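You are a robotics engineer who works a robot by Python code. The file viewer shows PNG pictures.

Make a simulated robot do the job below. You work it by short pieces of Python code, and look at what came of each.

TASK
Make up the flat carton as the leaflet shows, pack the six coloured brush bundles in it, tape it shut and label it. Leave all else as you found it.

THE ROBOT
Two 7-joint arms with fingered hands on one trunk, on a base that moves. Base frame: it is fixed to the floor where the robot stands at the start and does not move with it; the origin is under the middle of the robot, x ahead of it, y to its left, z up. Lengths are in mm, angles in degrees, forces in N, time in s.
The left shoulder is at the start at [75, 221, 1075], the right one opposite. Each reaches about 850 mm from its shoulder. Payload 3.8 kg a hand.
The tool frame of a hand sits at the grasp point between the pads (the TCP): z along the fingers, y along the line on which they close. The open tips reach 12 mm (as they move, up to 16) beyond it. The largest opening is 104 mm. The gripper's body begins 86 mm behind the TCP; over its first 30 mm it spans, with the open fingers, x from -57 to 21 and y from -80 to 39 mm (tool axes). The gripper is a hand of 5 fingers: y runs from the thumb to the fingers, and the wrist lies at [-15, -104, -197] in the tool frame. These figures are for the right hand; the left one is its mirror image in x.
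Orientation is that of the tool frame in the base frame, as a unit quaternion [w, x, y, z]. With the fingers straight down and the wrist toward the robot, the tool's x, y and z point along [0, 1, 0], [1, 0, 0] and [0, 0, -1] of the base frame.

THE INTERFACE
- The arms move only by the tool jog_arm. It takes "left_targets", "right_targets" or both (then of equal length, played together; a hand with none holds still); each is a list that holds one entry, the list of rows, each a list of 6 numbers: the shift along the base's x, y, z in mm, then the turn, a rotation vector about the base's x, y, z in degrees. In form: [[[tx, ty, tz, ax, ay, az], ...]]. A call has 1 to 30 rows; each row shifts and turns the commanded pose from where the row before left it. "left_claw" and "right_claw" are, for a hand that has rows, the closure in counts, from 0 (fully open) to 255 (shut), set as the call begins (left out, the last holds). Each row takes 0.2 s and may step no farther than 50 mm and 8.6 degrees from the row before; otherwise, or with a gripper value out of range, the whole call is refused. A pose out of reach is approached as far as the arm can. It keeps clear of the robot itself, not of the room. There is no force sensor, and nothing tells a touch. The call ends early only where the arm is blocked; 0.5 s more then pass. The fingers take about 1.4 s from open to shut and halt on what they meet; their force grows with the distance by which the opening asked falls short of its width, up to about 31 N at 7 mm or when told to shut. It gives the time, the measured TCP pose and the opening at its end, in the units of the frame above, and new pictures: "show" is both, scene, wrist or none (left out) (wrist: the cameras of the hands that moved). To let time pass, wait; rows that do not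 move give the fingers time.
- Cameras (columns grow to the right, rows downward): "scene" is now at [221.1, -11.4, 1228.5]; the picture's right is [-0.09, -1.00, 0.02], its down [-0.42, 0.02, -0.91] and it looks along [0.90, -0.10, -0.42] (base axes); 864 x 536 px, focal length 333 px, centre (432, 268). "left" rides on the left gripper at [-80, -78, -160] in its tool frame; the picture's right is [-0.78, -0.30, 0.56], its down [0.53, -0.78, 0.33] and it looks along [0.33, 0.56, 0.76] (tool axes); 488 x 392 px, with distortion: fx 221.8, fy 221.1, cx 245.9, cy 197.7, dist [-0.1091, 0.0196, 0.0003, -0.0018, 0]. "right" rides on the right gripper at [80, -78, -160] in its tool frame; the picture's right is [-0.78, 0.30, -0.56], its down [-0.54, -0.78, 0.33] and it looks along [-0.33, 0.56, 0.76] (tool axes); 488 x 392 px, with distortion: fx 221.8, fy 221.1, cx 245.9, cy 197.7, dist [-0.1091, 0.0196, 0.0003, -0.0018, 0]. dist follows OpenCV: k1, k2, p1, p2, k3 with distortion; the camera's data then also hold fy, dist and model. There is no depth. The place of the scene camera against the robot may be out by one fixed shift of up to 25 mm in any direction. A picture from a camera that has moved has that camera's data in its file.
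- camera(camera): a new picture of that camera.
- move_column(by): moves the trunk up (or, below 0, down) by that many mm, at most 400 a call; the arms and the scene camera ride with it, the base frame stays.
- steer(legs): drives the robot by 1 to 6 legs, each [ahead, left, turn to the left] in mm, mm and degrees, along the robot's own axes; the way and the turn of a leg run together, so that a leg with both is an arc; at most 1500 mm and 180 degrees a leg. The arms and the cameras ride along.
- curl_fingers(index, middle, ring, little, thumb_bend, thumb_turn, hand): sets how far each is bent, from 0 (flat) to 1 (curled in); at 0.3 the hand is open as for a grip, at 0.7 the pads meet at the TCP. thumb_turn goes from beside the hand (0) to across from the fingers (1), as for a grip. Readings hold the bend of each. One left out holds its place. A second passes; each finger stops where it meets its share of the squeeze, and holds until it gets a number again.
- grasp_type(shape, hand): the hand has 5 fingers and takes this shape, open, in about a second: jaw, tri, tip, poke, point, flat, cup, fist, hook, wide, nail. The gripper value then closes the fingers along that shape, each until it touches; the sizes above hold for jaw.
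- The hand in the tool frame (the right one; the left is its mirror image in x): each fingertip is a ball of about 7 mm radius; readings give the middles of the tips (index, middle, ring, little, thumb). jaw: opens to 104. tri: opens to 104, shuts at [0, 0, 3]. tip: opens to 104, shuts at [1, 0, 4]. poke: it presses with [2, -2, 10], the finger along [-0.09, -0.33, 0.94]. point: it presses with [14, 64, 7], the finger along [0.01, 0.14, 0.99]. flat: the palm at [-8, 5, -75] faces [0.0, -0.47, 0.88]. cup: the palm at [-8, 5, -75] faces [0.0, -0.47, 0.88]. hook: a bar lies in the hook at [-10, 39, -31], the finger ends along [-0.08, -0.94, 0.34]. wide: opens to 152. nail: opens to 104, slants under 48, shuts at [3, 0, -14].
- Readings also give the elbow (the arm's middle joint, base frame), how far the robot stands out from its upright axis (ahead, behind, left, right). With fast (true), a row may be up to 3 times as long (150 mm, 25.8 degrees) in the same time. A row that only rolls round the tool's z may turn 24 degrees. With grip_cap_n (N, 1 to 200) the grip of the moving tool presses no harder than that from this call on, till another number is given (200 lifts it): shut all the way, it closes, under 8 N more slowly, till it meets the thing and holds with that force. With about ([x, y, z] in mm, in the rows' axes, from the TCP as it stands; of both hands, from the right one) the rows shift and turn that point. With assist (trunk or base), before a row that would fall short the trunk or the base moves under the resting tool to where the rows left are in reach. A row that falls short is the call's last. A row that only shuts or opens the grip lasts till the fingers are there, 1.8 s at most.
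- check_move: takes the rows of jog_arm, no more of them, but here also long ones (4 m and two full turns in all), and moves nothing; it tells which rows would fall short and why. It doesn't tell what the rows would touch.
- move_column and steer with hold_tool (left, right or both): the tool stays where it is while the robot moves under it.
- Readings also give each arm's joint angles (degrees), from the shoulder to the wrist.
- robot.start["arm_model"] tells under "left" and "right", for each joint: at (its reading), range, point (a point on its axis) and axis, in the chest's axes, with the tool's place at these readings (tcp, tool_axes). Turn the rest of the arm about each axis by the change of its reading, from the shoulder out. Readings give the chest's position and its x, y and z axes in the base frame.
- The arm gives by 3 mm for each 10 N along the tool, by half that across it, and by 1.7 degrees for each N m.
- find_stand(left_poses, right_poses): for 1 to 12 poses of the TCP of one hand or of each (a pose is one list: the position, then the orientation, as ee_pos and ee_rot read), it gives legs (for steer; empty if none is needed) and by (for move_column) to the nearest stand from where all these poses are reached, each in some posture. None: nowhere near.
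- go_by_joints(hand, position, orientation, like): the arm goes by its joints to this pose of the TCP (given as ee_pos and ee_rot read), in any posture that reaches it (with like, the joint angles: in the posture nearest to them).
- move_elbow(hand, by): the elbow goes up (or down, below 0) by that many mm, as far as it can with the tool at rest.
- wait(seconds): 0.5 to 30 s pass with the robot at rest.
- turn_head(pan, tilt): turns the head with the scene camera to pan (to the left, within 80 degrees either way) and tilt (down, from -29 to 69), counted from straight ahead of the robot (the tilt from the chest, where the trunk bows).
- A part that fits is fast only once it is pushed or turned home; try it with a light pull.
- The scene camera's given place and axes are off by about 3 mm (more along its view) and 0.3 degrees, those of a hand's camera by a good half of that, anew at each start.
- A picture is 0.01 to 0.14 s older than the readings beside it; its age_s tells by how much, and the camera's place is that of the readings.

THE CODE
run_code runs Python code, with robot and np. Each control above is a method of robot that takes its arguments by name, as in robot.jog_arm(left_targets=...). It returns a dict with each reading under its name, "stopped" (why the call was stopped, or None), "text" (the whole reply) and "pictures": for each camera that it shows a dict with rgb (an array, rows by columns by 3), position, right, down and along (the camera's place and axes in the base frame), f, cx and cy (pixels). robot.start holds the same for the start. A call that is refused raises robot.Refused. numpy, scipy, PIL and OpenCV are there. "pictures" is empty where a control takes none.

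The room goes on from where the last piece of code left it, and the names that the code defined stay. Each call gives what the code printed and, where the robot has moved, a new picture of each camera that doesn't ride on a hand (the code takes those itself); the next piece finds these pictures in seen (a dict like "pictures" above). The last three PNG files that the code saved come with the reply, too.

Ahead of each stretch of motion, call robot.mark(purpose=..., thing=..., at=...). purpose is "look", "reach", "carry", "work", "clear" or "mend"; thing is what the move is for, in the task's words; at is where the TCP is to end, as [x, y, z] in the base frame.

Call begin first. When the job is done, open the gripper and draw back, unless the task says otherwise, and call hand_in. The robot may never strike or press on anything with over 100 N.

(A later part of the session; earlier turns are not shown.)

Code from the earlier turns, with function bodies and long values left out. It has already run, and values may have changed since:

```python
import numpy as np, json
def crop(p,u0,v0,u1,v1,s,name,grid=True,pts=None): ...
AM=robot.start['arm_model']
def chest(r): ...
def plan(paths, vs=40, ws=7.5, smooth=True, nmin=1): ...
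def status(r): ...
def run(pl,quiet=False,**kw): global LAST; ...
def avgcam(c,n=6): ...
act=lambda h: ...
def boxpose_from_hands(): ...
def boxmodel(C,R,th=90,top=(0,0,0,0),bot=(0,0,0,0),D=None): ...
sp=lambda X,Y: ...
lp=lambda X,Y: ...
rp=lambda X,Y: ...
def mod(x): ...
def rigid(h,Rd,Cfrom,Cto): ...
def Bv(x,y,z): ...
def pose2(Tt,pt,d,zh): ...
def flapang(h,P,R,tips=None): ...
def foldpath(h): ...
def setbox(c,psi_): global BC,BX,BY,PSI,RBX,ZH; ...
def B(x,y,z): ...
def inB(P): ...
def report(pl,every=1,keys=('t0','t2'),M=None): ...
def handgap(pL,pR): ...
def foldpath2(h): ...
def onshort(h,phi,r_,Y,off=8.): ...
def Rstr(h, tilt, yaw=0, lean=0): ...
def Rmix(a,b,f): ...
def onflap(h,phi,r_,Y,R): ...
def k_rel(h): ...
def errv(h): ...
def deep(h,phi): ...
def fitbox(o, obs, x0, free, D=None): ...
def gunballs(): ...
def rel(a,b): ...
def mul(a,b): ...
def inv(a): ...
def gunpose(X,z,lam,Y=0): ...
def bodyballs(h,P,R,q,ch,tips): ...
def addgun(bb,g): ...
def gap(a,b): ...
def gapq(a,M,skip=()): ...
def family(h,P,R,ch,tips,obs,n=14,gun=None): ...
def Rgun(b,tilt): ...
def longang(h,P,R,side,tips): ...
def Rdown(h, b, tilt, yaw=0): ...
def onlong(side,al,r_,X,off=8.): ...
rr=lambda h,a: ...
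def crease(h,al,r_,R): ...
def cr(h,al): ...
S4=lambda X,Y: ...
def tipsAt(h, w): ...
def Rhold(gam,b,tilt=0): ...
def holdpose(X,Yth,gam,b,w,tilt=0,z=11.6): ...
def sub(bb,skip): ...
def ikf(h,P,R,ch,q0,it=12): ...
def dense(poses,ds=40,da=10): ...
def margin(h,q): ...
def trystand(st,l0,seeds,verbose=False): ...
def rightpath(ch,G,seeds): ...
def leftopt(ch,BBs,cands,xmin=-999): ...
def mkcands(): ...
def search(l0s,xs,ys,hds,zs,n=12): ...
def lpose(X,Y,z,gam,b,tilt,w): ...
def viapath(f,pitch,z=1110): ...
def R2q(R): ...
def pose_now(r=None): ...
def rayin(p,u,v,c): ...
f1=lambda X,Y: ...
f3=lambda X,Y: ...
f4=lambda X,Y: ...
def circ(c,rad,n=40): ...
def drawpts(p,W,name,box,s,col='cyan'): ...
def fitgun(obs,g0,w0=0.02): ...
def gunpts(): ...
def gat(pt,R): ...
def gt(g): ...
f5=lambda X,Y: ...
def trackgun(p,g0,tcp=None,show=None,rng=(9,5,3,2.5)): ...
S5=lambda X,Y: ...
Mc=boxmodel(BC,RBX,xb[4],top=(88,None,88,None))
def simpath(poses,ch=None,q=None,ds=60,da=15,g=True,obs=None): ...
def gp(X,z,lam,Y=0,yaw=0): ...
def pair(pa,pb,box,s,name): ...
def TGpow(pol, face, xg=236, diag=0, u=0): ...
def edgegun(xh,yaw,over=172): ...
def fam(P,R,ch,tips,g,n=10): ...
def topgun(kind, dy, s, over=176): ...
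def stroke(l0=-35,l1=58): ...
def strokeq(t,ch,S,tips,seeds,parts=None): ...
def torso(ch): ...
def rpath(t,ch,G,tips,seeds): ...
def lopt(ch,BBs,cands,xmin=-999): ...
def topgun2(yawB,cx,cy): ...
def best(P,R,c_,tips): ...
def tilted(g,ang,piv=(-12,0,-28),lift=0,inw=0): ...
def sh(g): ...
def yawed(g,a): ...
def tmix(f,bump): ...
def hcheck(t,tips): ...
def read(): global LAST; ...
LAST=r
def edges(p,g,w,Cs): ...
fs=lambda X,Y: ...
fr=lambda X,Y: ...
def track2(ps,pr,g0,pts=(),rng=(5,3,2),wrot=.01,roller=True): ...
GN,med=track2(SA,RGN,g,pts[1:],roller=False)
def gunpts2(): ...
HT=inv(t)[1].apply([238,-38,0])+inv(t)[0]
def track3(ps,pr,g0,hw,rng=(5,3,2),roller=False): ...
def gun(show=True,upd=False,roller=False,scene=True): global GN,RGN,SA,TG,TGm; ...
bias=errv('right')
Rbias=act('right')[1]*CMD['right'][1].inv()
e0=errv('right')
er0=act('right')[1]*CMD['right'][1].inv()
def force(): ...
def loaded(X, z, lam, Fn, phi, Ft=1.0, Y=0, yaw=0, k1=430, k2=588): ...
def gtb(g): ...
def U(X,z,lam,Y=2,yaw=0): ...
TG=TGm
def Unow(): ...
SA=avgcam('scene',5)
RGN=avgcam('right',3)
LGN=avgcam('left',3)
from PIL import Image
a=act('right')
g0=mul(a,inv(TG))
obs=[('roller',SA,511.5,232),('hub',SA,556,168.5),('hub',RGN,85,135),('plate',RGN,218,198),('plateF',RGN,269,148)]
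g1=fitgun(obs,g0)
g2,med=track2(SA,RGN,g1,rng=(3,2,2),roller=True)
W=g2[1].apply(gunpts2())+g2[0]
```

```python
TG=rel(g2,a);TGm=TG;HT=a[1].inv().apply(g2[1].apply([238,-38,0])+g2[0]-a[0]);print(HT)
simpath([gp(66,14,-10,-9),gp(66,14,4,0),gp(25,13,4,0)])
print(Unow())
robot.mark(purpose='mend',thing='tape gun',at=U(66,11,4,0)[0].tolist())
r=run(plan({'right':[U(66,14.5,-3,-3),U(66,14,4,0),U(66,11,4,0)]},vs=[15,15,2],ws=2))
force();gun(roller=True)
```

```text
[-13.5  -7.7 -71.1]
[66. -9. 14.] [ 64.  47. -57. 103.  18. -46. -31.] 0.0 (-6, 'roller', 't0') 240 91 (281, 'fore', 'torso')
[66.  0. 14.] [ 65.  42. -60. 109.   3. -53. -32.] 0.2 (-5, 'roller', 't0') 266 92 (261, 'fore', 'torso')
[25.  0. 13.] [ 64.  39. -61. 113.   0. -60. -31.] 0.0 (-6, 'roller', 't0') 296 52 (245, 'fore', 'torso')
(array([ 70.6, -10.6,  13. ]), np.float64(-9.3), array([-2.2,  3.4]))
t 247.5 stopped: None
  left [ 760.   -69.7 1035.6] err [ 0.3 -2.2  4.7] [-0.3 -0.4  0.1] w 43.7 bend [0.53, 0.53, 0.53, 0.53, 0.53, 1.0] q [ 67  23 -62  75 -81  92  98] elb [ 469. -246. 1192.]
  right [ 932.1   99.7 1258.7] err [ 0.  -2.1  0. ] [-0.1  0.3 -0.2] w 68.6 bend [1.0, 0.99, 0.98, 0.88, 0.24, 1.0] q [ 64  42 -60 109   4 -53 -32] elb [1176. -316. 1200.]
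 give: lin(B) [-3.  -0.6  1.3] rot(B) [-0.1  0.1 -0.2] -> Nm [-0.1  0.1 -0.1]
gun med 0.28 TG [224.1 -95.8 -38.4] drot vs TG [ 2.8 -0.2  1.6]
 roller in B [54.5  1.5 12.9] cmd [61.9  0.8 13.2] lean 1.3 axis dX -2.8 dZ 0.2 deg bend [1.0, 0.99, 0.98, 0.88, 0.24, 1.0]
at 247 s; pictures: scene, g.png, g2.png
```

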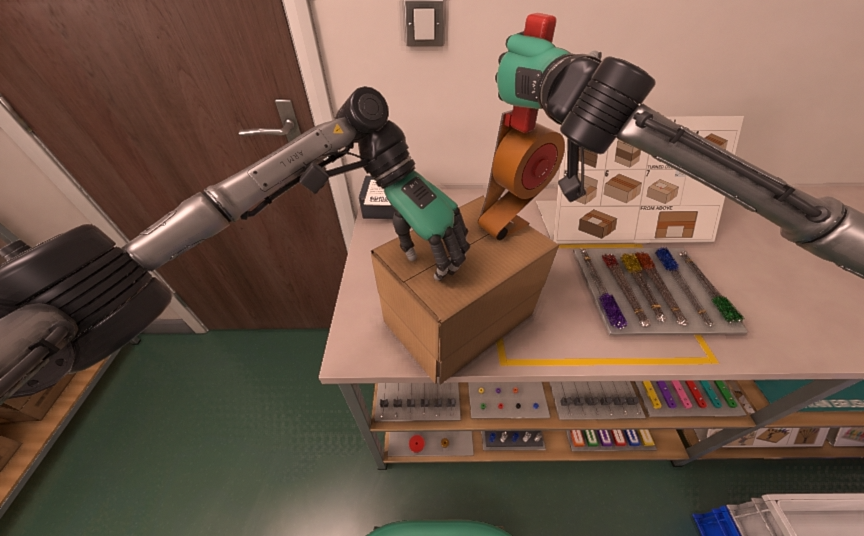

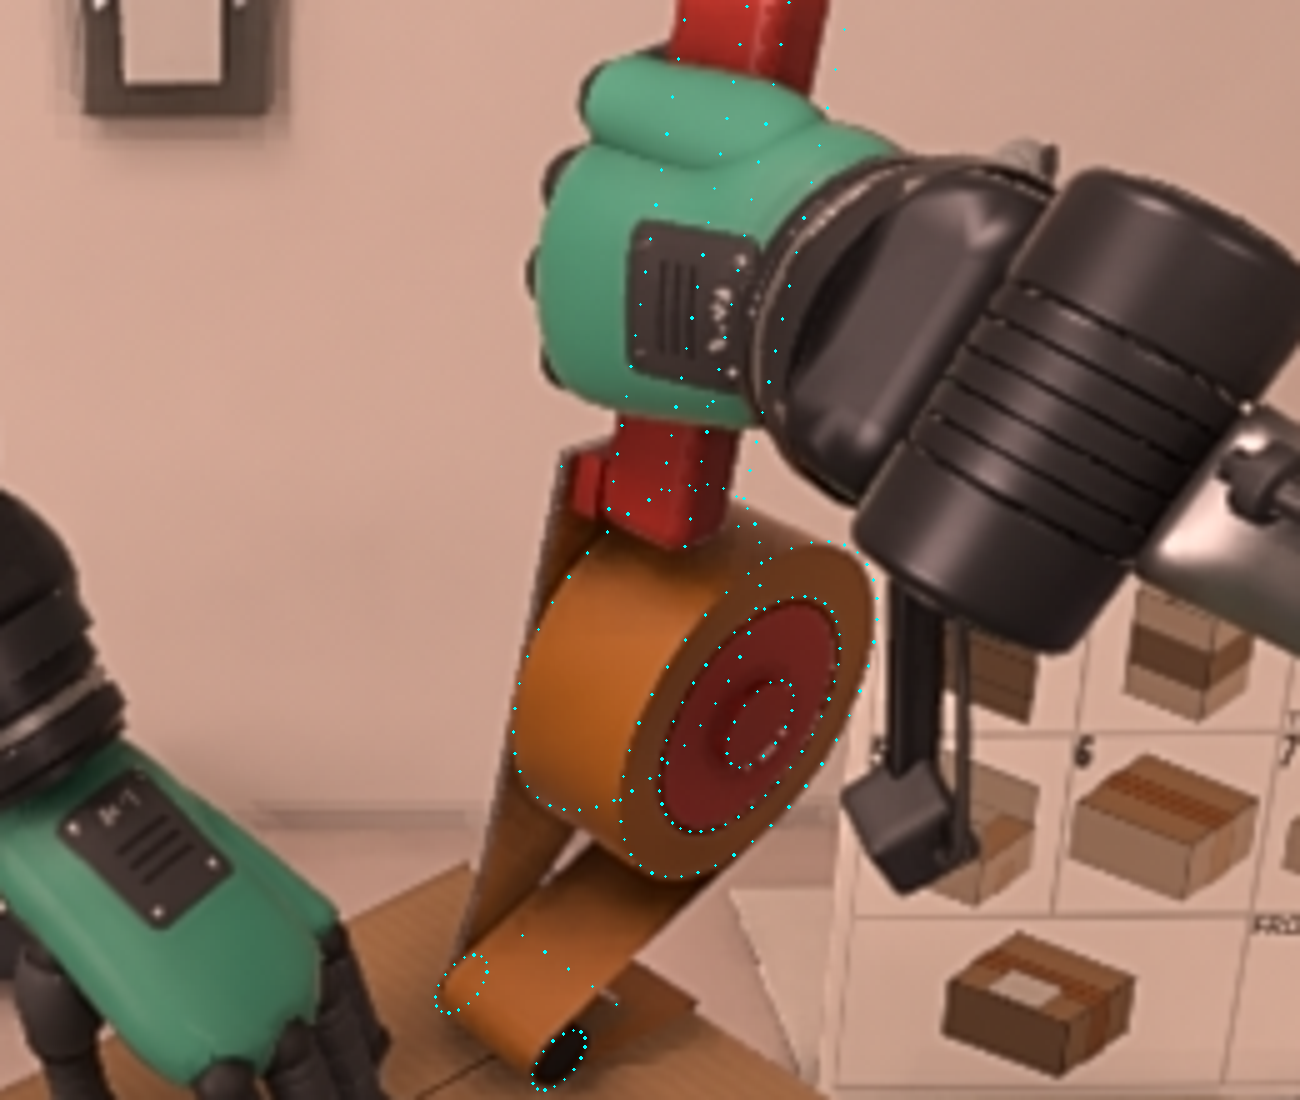

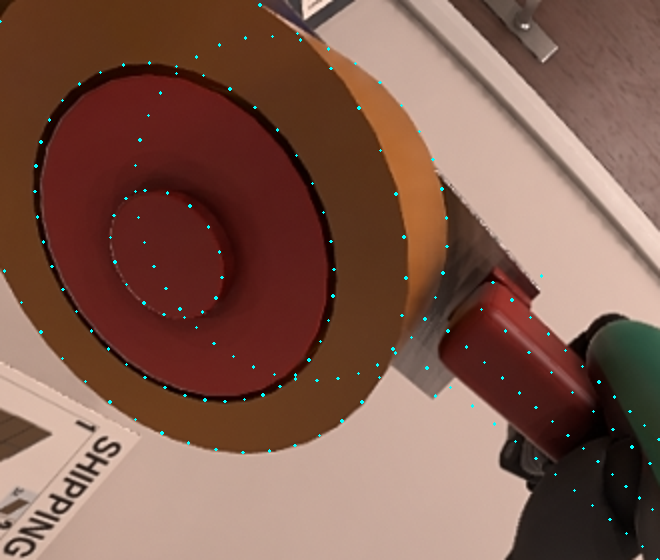

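```python
rr=robot.camera(camera='right');print(rr['text'][:1800])
RGN=avgcam('right',3);Image.fromarray(RGN['rgb']).resize((1220,980),Image.LANCZOS).save('r.png')
SA=avgcam('scene',8);crop(SA,460,180,570,270,12,'c.png')
```

```text
taken
at 247 s; pictures: r.png, c.png
```

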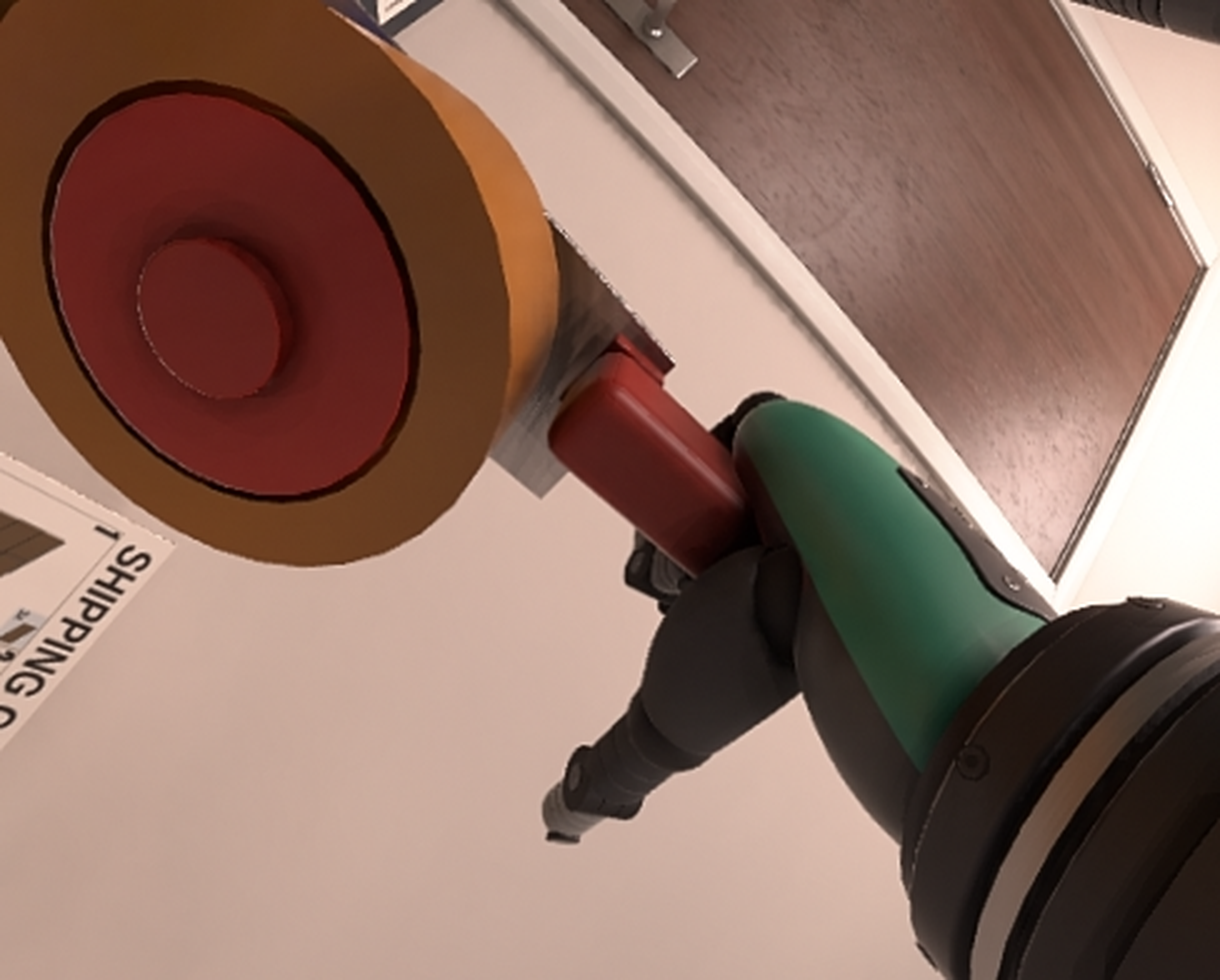

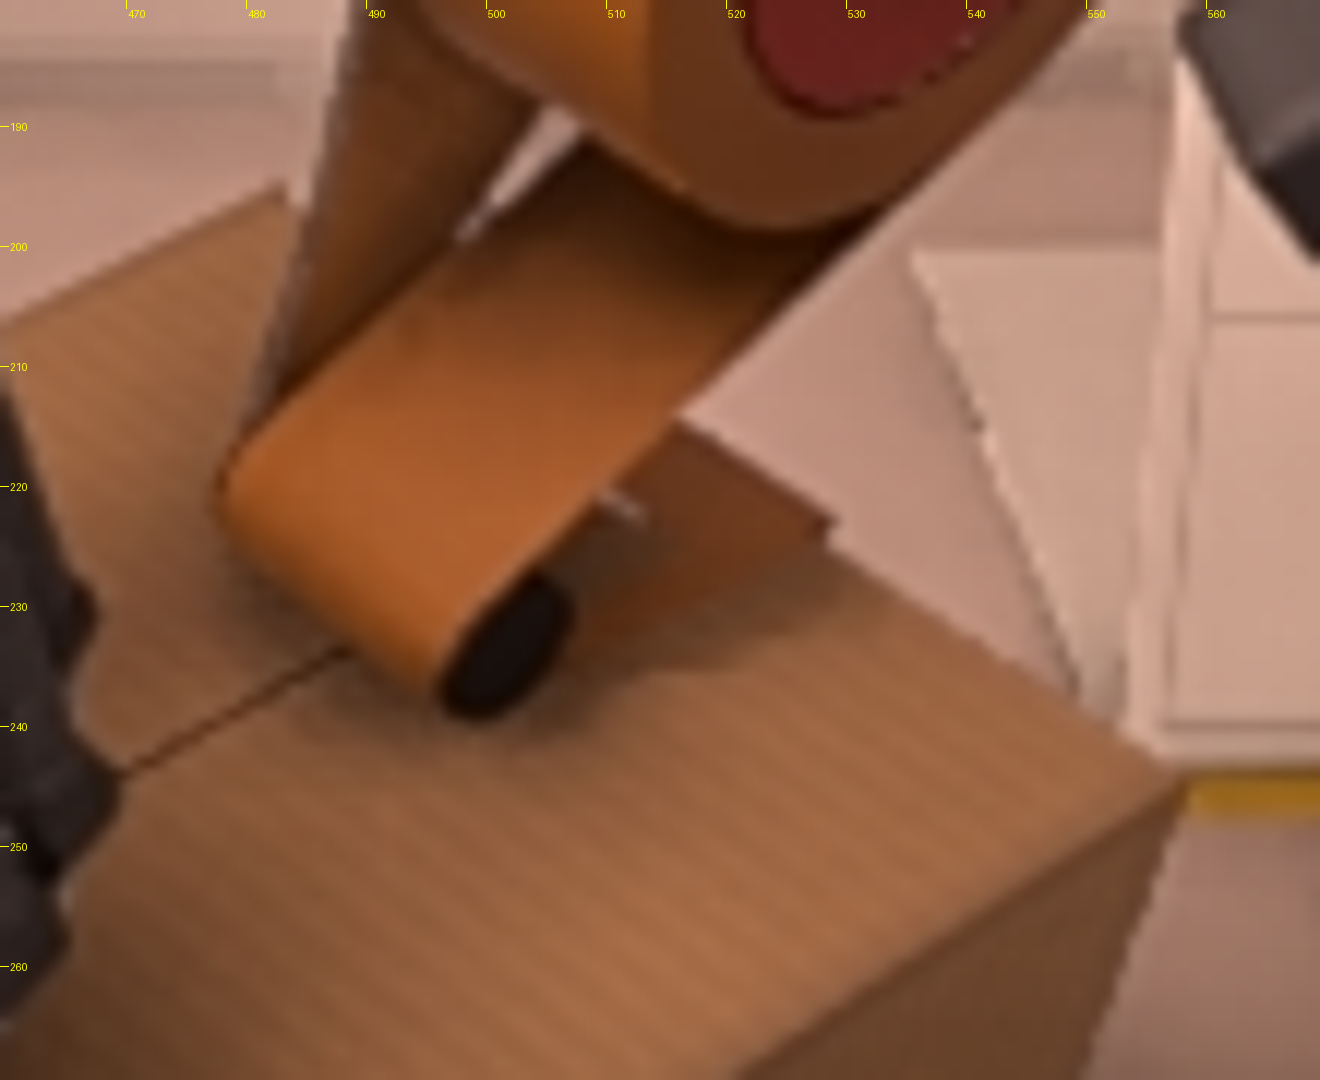

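```python
TG=TGm;a=act('right');HT=a[1].inv().apply(GN[1].apply([238,-38,0])+GN[0]-a[0]);print(Unow())
robot.mark(purpose='work',thing='tape on the bottom seam',at=U(28,9,3,0)[0].tolist())
r=run(plan({'right':[U(57,8.7,3,0),U(30,8.7,3,0)]},vs=[2,8],ws=2,smooth=False))
force();gun(roller=True)
crop(SA,440,180,570,280,10,'c.png')
```

```text
(array([61. ,  1.7, 10.2]), np.float64(2.4), array([-2.8,  0. ]))
t 249.6 stopped: None
  left [ 759.4  -70.  1035.7] err [-0.3 -2.5  4.8] [-0.3 -0.5 -0. ] w 43.6 bend [0.53, 0.53, 0.53, 0.53, 0.53, 1.0] q [ 66  23 -62  75 -81  92  98] elb [ 467. -245. 1191.]
  right [ 901.2   81.5 1257.2] err [-0.7 -1.8 -1. ] [-0.8  0.5 -0.2] w 68.6 bend [1.0, 0.99, 0.98, 0.88, 0.24, 1.0] q [ 65  41 -61 112   4 -55 -32] elb [1172. -311. 1200.]
 give: lin(B) [-3.5 -0.   0.3] rot(B) [-0.5  0.7 -0.2] -> Nm [-0.3  0.4 -0.1]
gun med 0.28 TG [222.9 -97.3 -38.7] drot vs TG [-0.1  0.3 -0.2]
 roller in B [20.  -0.6 12.2] cmd [25.9  0.8 11. ] lean 1.6 axis dX 0.1 dZ 0.2 deg bend [1.0, 0.99, 0.98, 0.88, 0.24, 1.0]
at 250 s; pictures: scene, g.png, g2.png, c.png
```

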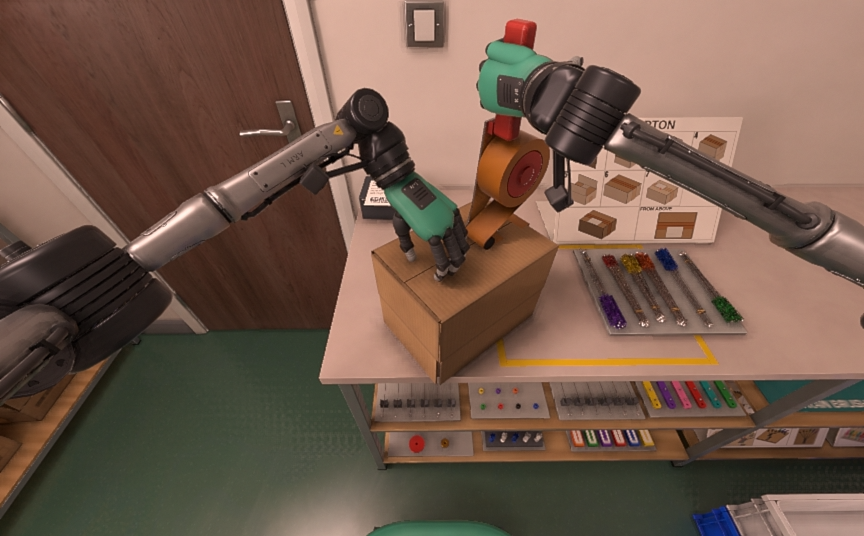

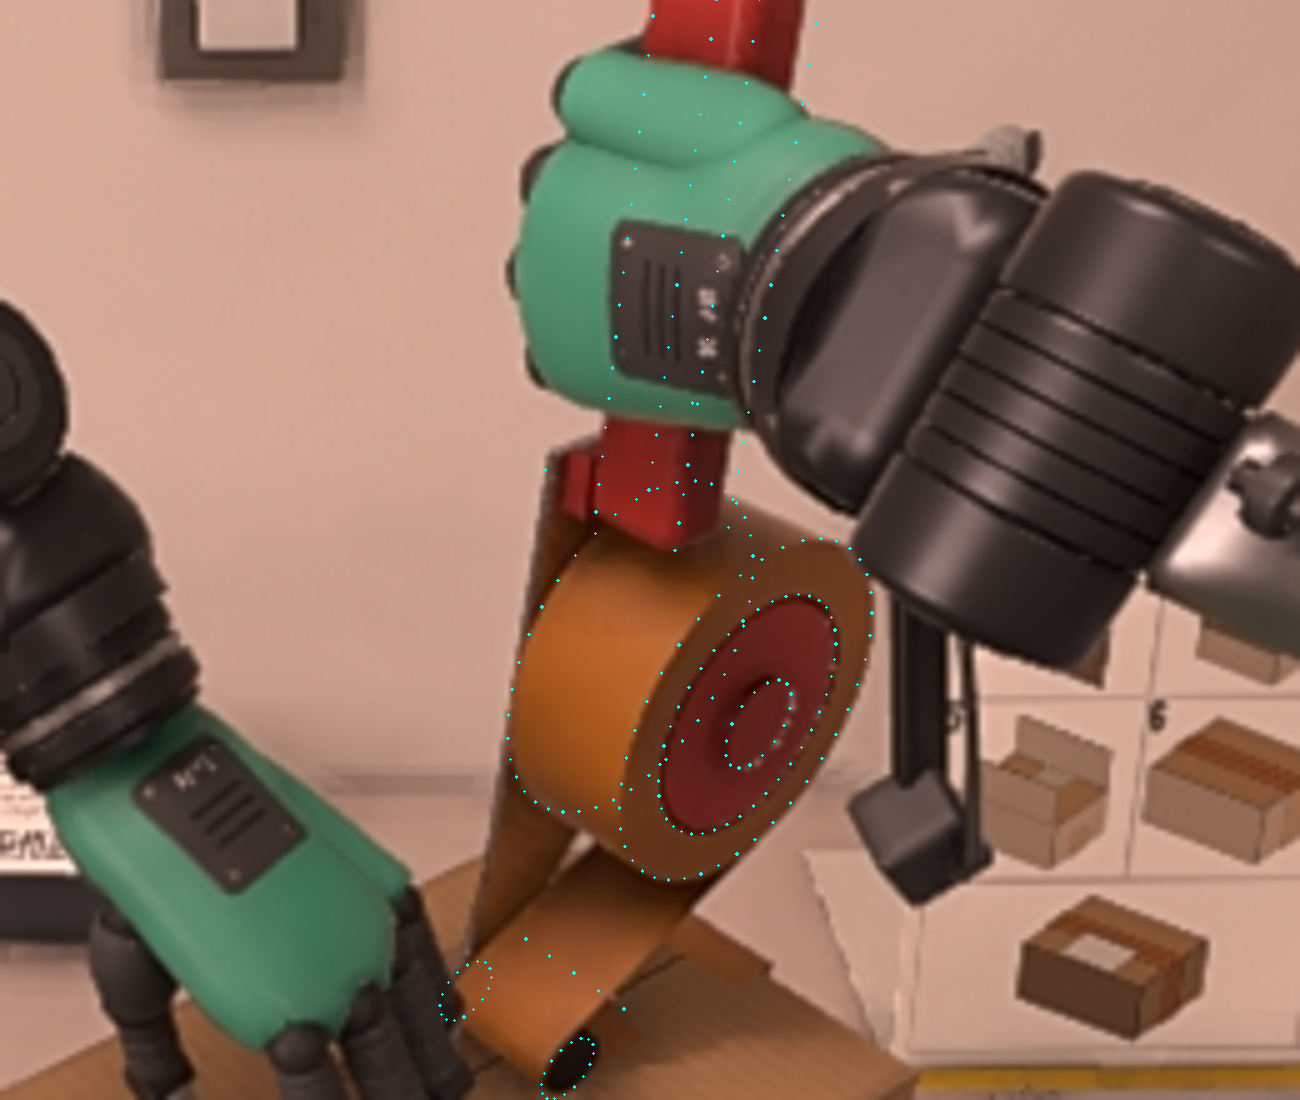

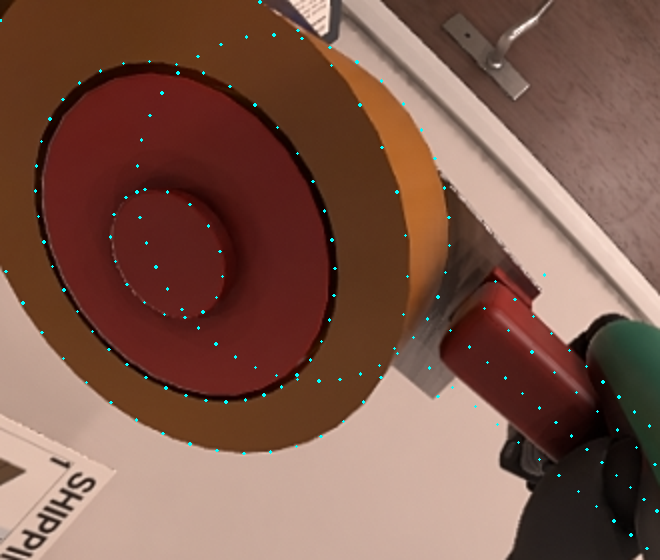

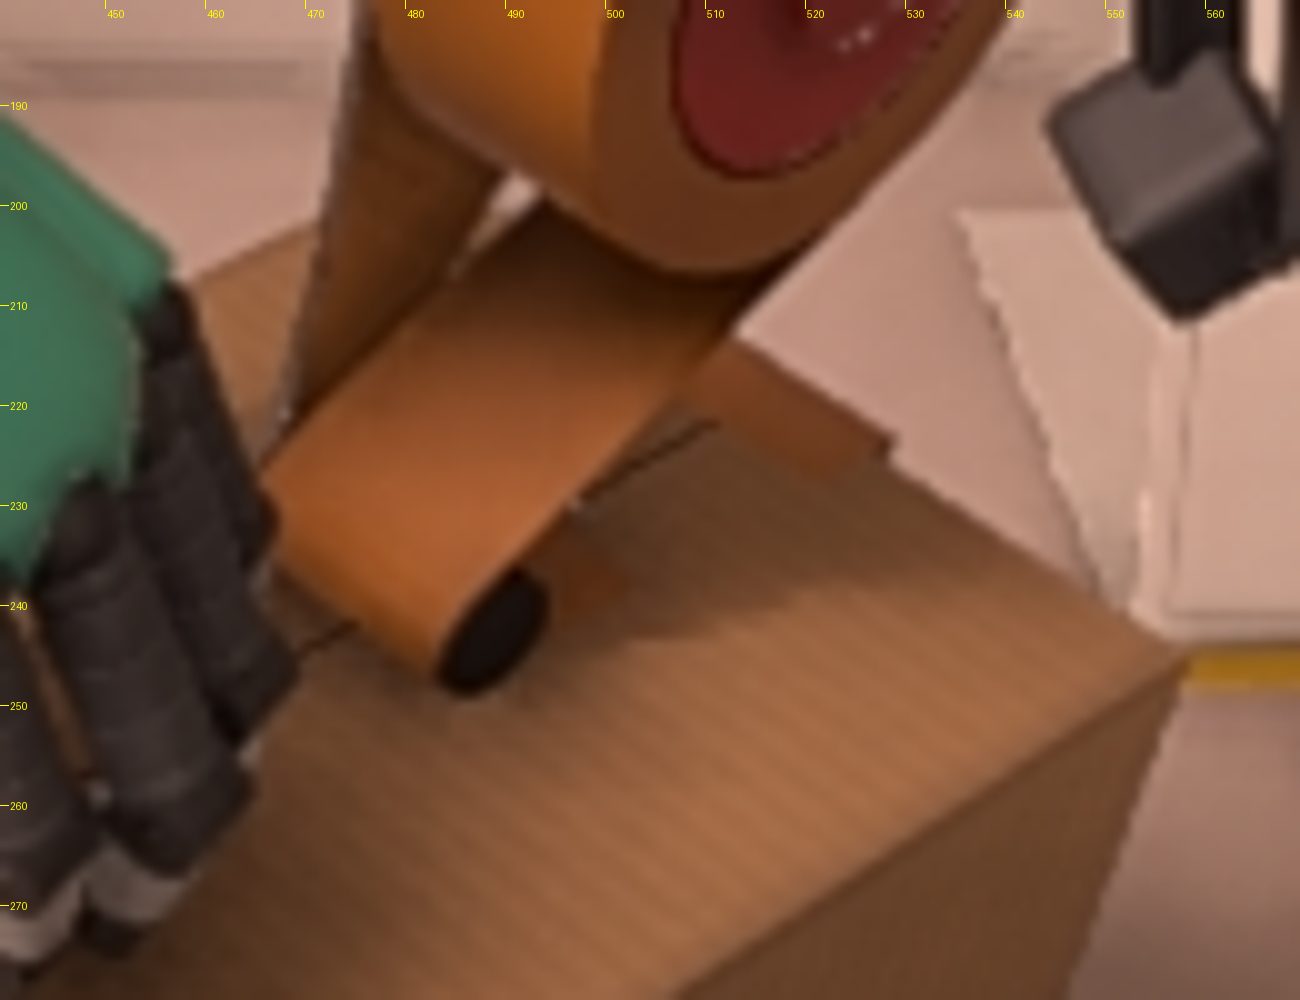

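```python
print(Unow())
robot.mark(purpose='mend',thing='tape on the bottom seam',at=U(118,6.5,5,0)[0].tolist())
r=run(plan({'right':[U(30,6.7,4,0),U(75,6.7,5,-1),U(116,6.7,5,-2)]},vs=[1.5,10,10],ws=2,smooth=False))
force();gun(roller=True)
crop(SA,440,180,570,280,10,'c.png')
```

```text
(array([30. , -0. ,  8.7]), np.float64(3.0), array([-0.,  0.]))
t 252.3 stopped: None
  left [ 759.8  -69.6 1035.7] err [ 0.1 -2.1  4.8] [-0.1 -0.6  0.1] w 43.9 bend [0.53, 0.53, 0.53, 0.53, 0.53, 1.0] q [ 66  23 -62  75 -81  92  98] elb [ 467. -245. 1191.]
  right [ 966.5  125.6 1259.9] err [-0.1 -1.3  1. ] [-1.1  1.2  0.4] w 68.3 bend [1.0, 0.99, 0.98, 0.91, 0.22, 1.0] q [ 66  47 -60 104   9 -42 -35] elb [1192. -328. 1215.]
 give: lin(B) [-2.7  0.1  2.2] rot(B) [-0.4  1.4  0.3] -> Nm [-0.2  0.8  0.2]
gun med 0.28 TG [223.8 -99.2 -40.7] drot vs TG [0.7 0.4 0.4]
 roller in B [99.5 -3.1 12.7] cmd [111.9  -1.2   8.8] lean 2.3 axis dX -0.1 dZ -0.0 deg bend [1.0, 0.99, 0.98, 0.91, 0.22, 1.0]
at 252 s; pictures: scene, g.png, g2.png, c.png
```

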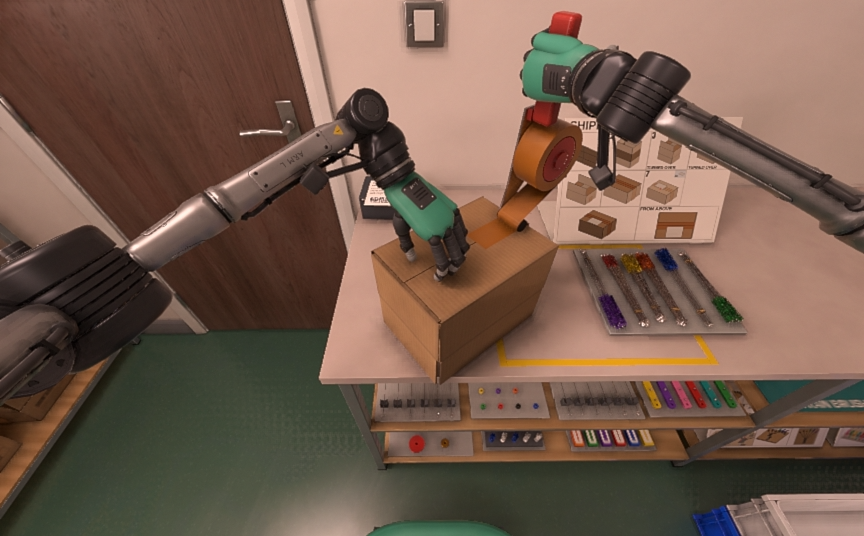

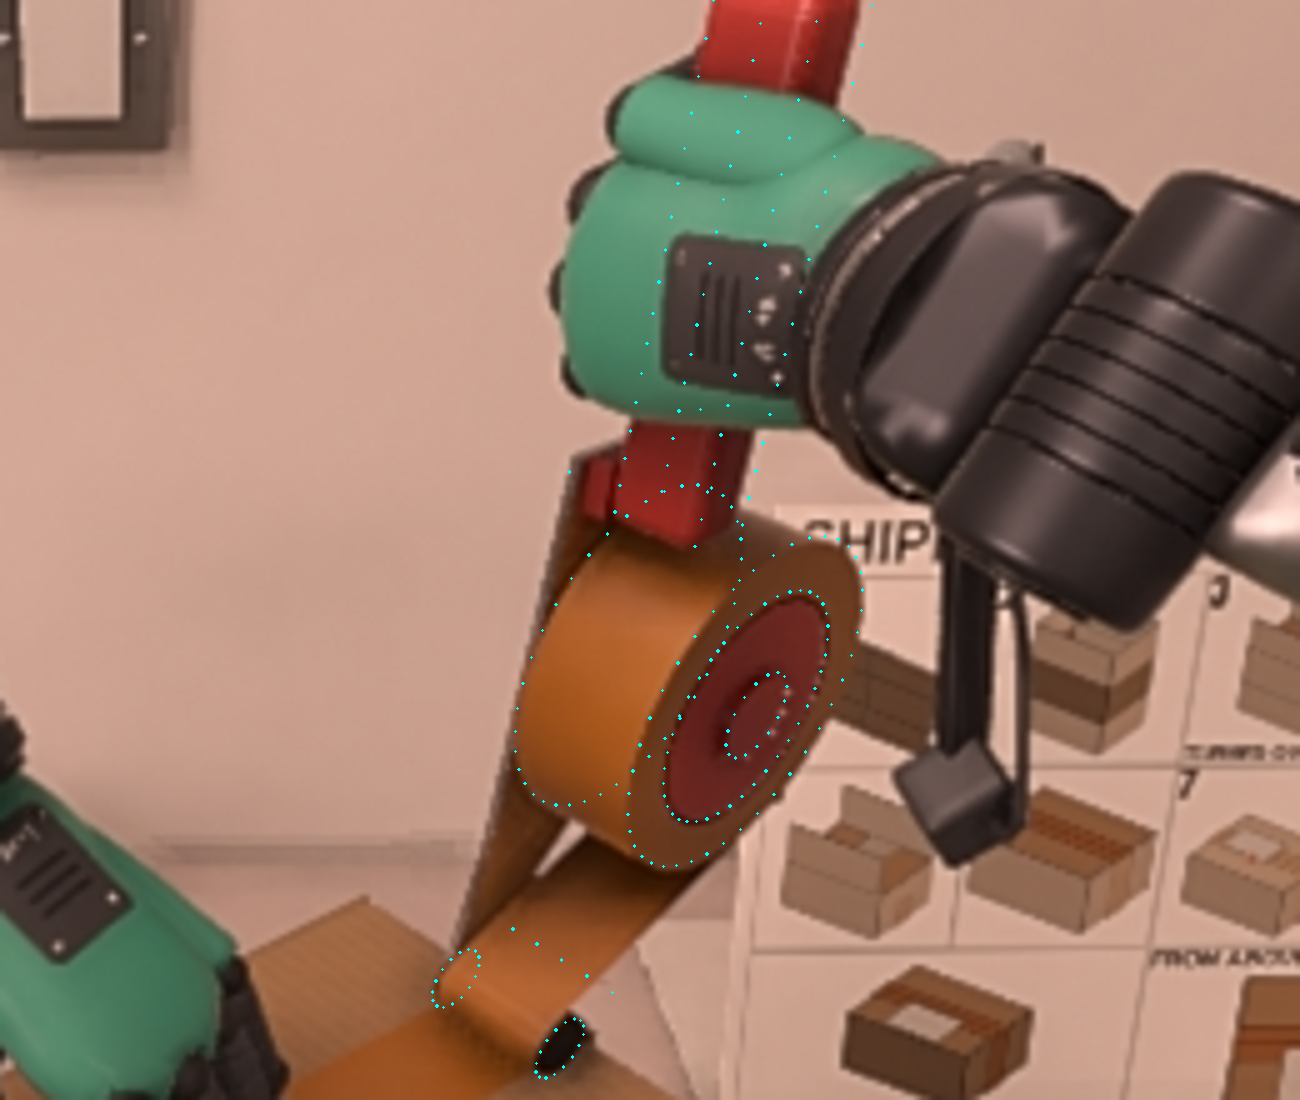

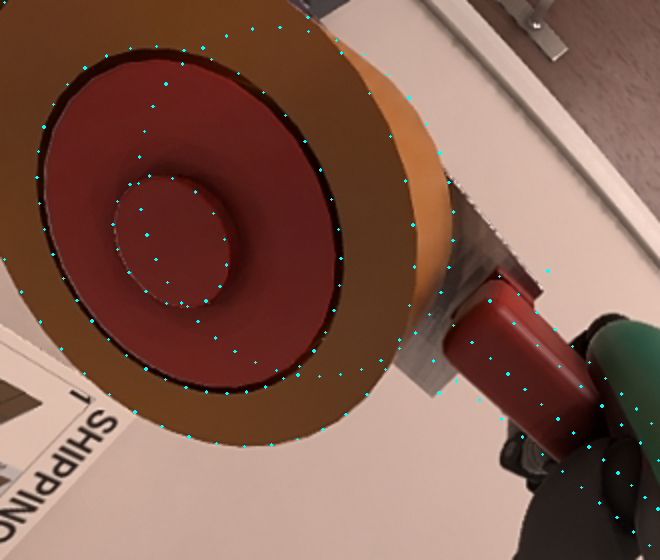

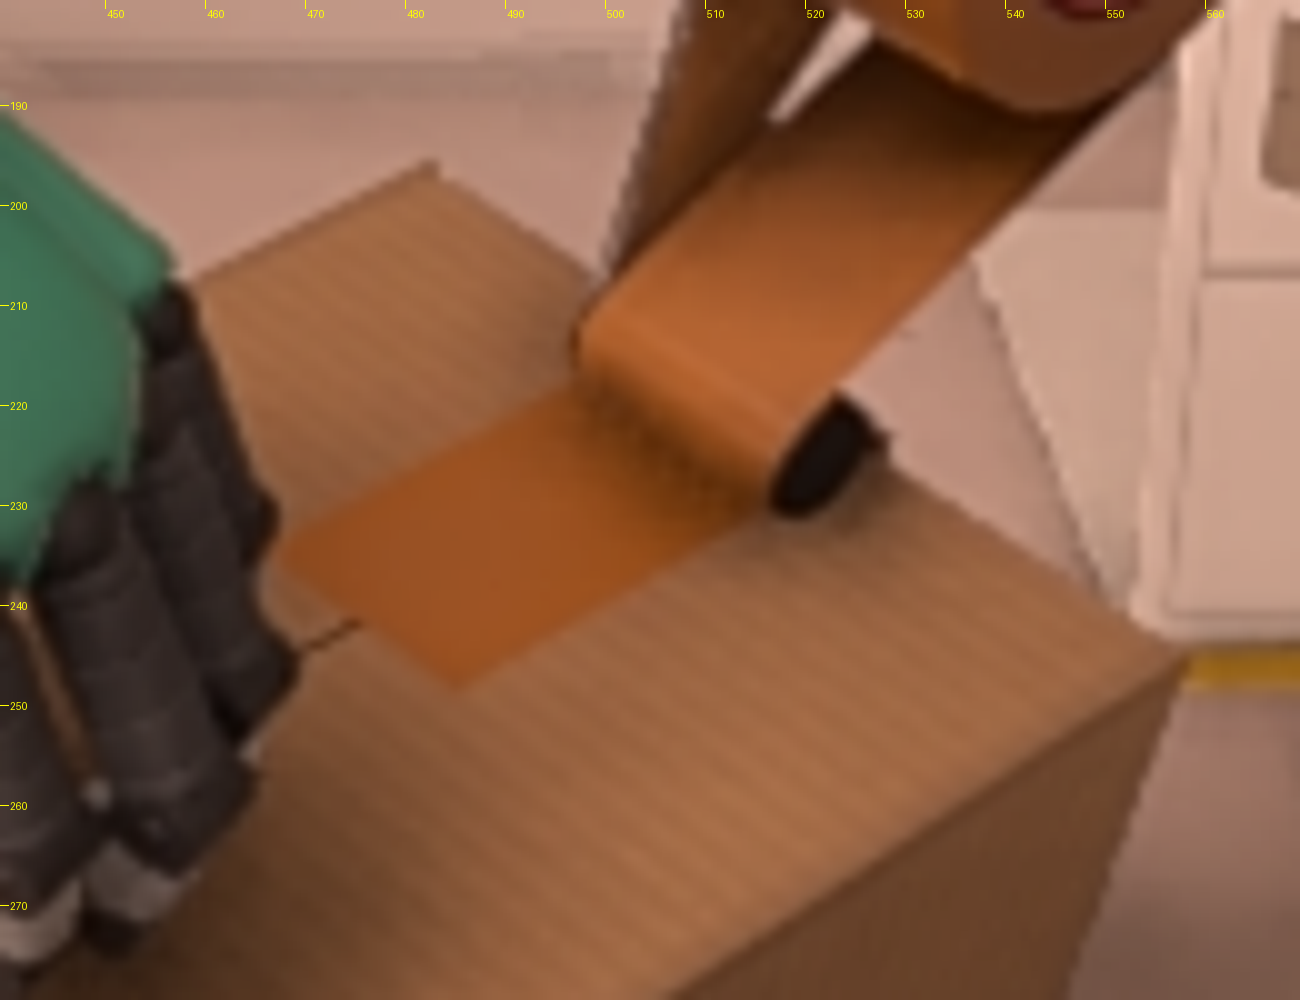

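```python
robot.mark(purpose='mend',thing='tape on the bottom seam',at=U(30,6.5,5,0)[0].tolist())
r=run(plan({'right':[U(129,6.7,6,-1),U(75,6.5,6,0),U(30,6.2,6,1)]},vs=[8,12,12],ws=2,smooth=False))
force();gun(roller=True)
crop(SA,440,180,570,280,10,'c.png')
```

```text
t 254.7 stopped: None
  left [ 759.8  -69.6 1035.7] err [ 0.1 -2.1  4.8] [-0.1 -0.6  0.1] w 43.9 bend [0.53, 0.53, 0.53, 0.53, 0.53, 1.0] q [ 66  23 -62  75 -81  92  98] elb [ 467. -245. 1191.]
  right [ 890.8   75.6 1262.4] err [-0.6 -1.6  2.7] [-0.8  0.4 -0. ] w 67.8 bend [1.0, 0.99, 0.98, 0.93, 0.22, 1.0] q [ 65  40 -62 113   1 -57 -33] elb [1167. -306. 1200.]
 give: lin(B) [-3.3  0.2  3.9] rot(B) [-0.6  0.7 -0.1] -> Nm [-0.4  0.4 -0. ]
gun med 0.50 TG [218.3 -99.7 -38.5] drot vs TG [-0.4  1.3 -2.8]
 roller in B [28.5  3.5 13.1] cmd [25.8  1.8  8.3] lean 7.3 axis dX 0.7 dZ -0.6 deg bend [1.0, 0.99, 0.98, 0.93, 0.22, 1.0]
at 255 s; pictures: scene, g.png, g2.png, c.png
```

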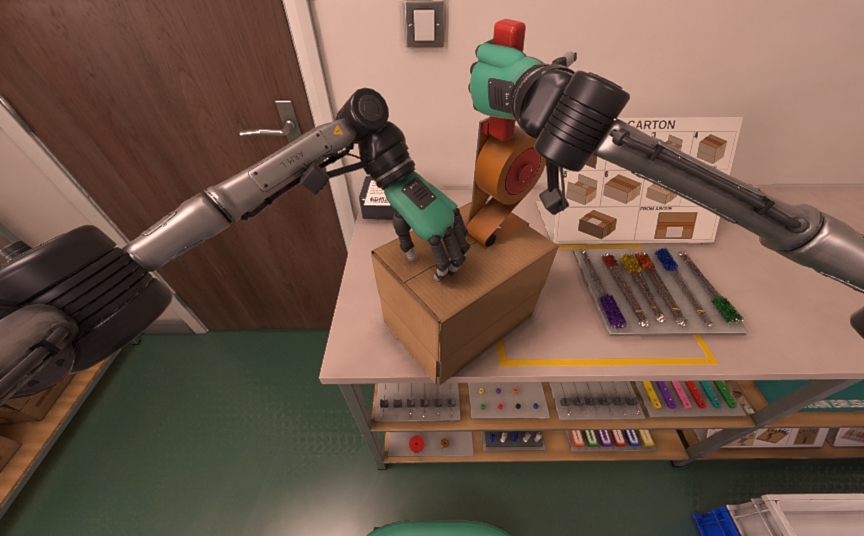

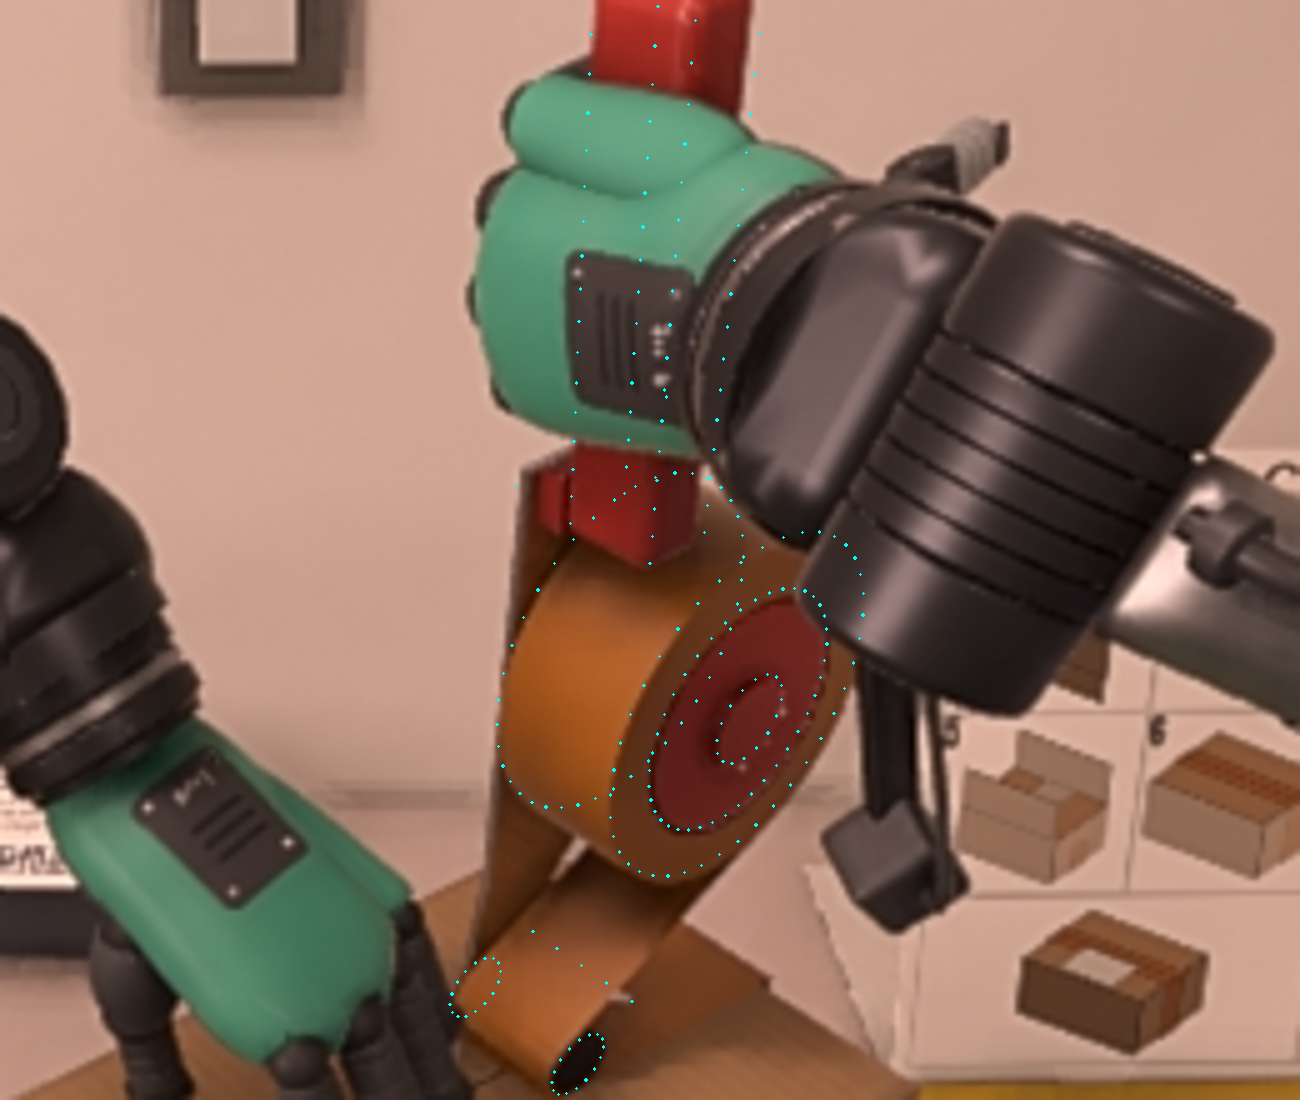

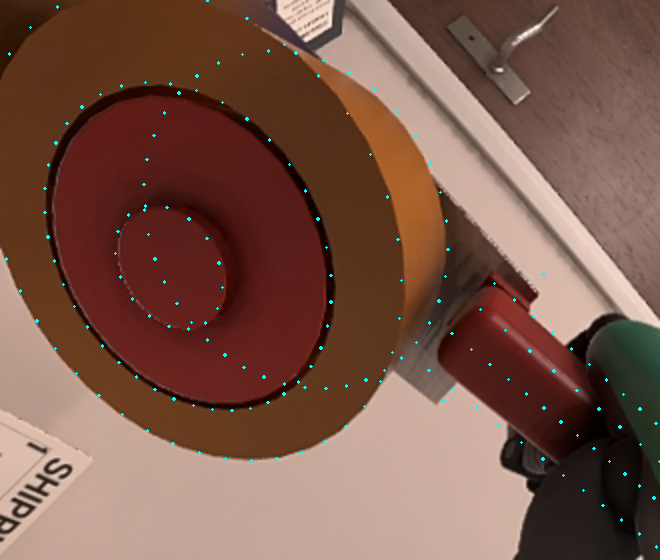

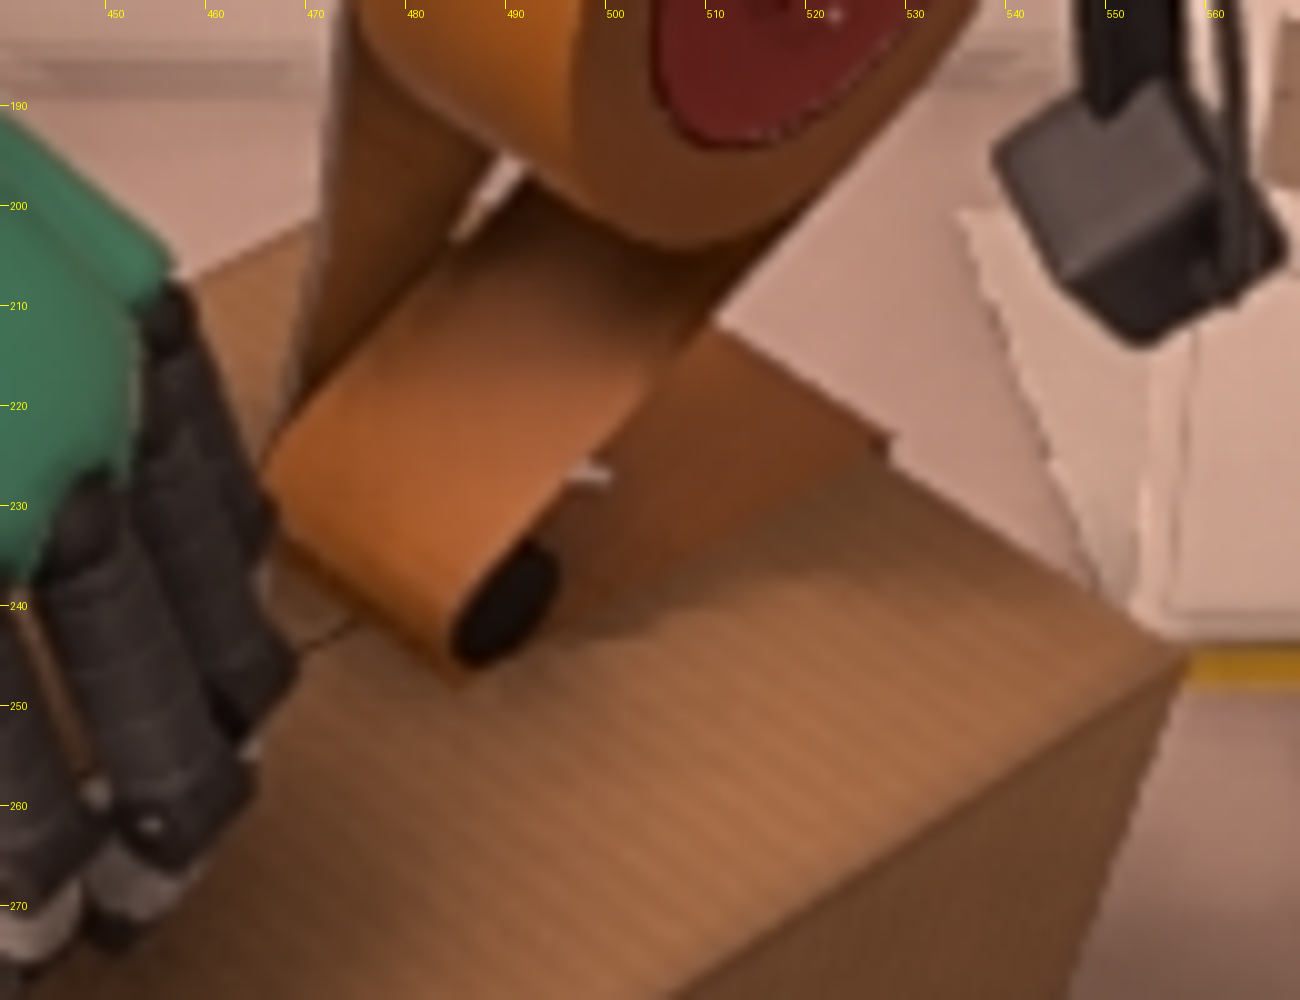

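```python
ch=chest(LAST);print(ch[0],ch[1]);qR=np.array(LAST['right_joint angles']);qL=np.array(LAST['left_joint angles'])
Gs=dense([gp(28,13,6),gp(-60,13,8),gp(-115,13,12),gp(-143,8,30),gp(-147,-10,52),gp(-147,-55,56),gp(-149,-55,35)],30,8)
q=qR.copy();BBs=[]
for g in Gs:
    P,R=gt(g);q,e=ikf('right',P,R,ch,q,40);bb=addgun(bodyballs('right',P,R,q,ch,None),g);BBs.append((inB(g[0])[0][0],bb))
    print(inB(g[0])[0].round(),q.round(),round(e,1),margin('right',q).min().round(),gap(sub(bb,['upper']),torso(ch)),gapq(sub(bb,['roller']),Mc))
print(AM['right']['range'],AM['left']['range'])
```

```text
[ 769.3 -559.2 1296.3] [[ 0. -1.  0.]
 [ 1.  0.  0.]
 [-0.  0.  1.]]
[28.  0. 13.] [ 64.  40. -62. 114.  -0. -57. -33.] 0.1 30.0 (244, 'fore', 'torso') (17, 'blade', 't0')
[-1.  0. 13.] [ 64.  37. -64. 116.  -3. -62. -33.] 0.0 28.0 (229, 'fore', 'torso') (17, 'blade', 't0')
[-31.   0.  13.] [ 64.  34. -65. 118.  -5. -67. -33.] 0.0 26.0 (211, 'wrist', 'head') (18, 'blade', 't0')
[-60.   0.  13.] [ 65.  30. -67. 119.  -8. -72. -33.] 0.0 25.0 (192, 'wrist', 'head') (18, 'blade', 't0')
[-87.  -0.  13.] [ 65.  25. -70. 119. -11. -77. -34.] 0.0 25.0 (174, 'wrist', 'head') (19, 'blade', 't0')
[-115.    0.   13.] [ 66.  20. -72. 119. -14. -82. -35.] 0.0 25.0 (160, 'wrist', 'head') (20, 'blade', 't0')
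[-124.    0.   11.] [ 67.  15. -77. 118. -19. -85. -38.] 0.0 26.0 (144, 'wrist', 'torso') (20, 'blade', 't0')
[-134.    0.   10.] [ 69.  10. -82. 116. -23. -89. -40.] 0.0 26.0 (126, 'wrist', 'torso') (21, 'blade', 't0')
[-143.    0.    8.] [ 70.   5. -86. 113. -27. -91. -43.] 0.0 24.0 (112, 'wrist', 'torso') (21, 'blade', 't0')
[-144.    0.    2.] [ 70.   1. -92. 110. -31. -93. -45.] 0.0 22.0 (104, 'wrist', 'torso') (17, 'blade', 't0')
[-146.   -0.   -4.] [ 71.  -3. -98. 106. -35. -95. -48.] 0.0 20.0 (93, 'wrist', 'torso') (13, 'blade', 't0')
[-147.    0.  -10.] [  70.   -8. -103.  101.  -38.  -96.  -50.] 0.0 15.0 (89, 'wrist', 'torso') (11, 'blade', 't0')
[-147.    0.  -32.] [  68.   -9. -107.   97.  -40.  -96.  -48.] 0.0 14.0 (85, 'wrist', 'waist') (4, 'blade', 'w3')
[-147.    0.  -55.] [  66.  -10. -110.   93.  -42.  -96.  -46.] 0.0 13.0 (75, 'wrist', 'waist') (5, 'blade', 'w3')
[-148.    0.  -55.] [  67.   -7. -106.   98.  -40.  -95.  -44.] 0.0 16.0 (87, 'wrist', 'waist') (3, 'blade', 'w3')
[-148.   -0.  -55.] [  67.   -2. -102.  103.  -37.  -94.  -41.] 0.0 21.0 (96, 'wrist', 'torso') (0, 'blade', 'w3')
[-149.   -0.  -55.] [ 67.   2. -97. 107. -35. -93. -38.] 0.0 22.0 (102, 'wrist', 'torso') (-2, 'blade', 'w3')
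[[-66.0, 170.0], [-23.0, 147.0], [-147.0, 147.0], [2.0, 144.0], [-164.0, 164.0], [-115.0, 115.0], [-172.0, 172.0]] [[-66.0, 170.0], [-23.0, 147.0], [-147.0, 147.0], [2.0, 144.0], [-164.0, 164.0], [-115.0, 115.0], [-172.0, 172.0]]
at 255 s; pictures: none, as the robot has not moved
```

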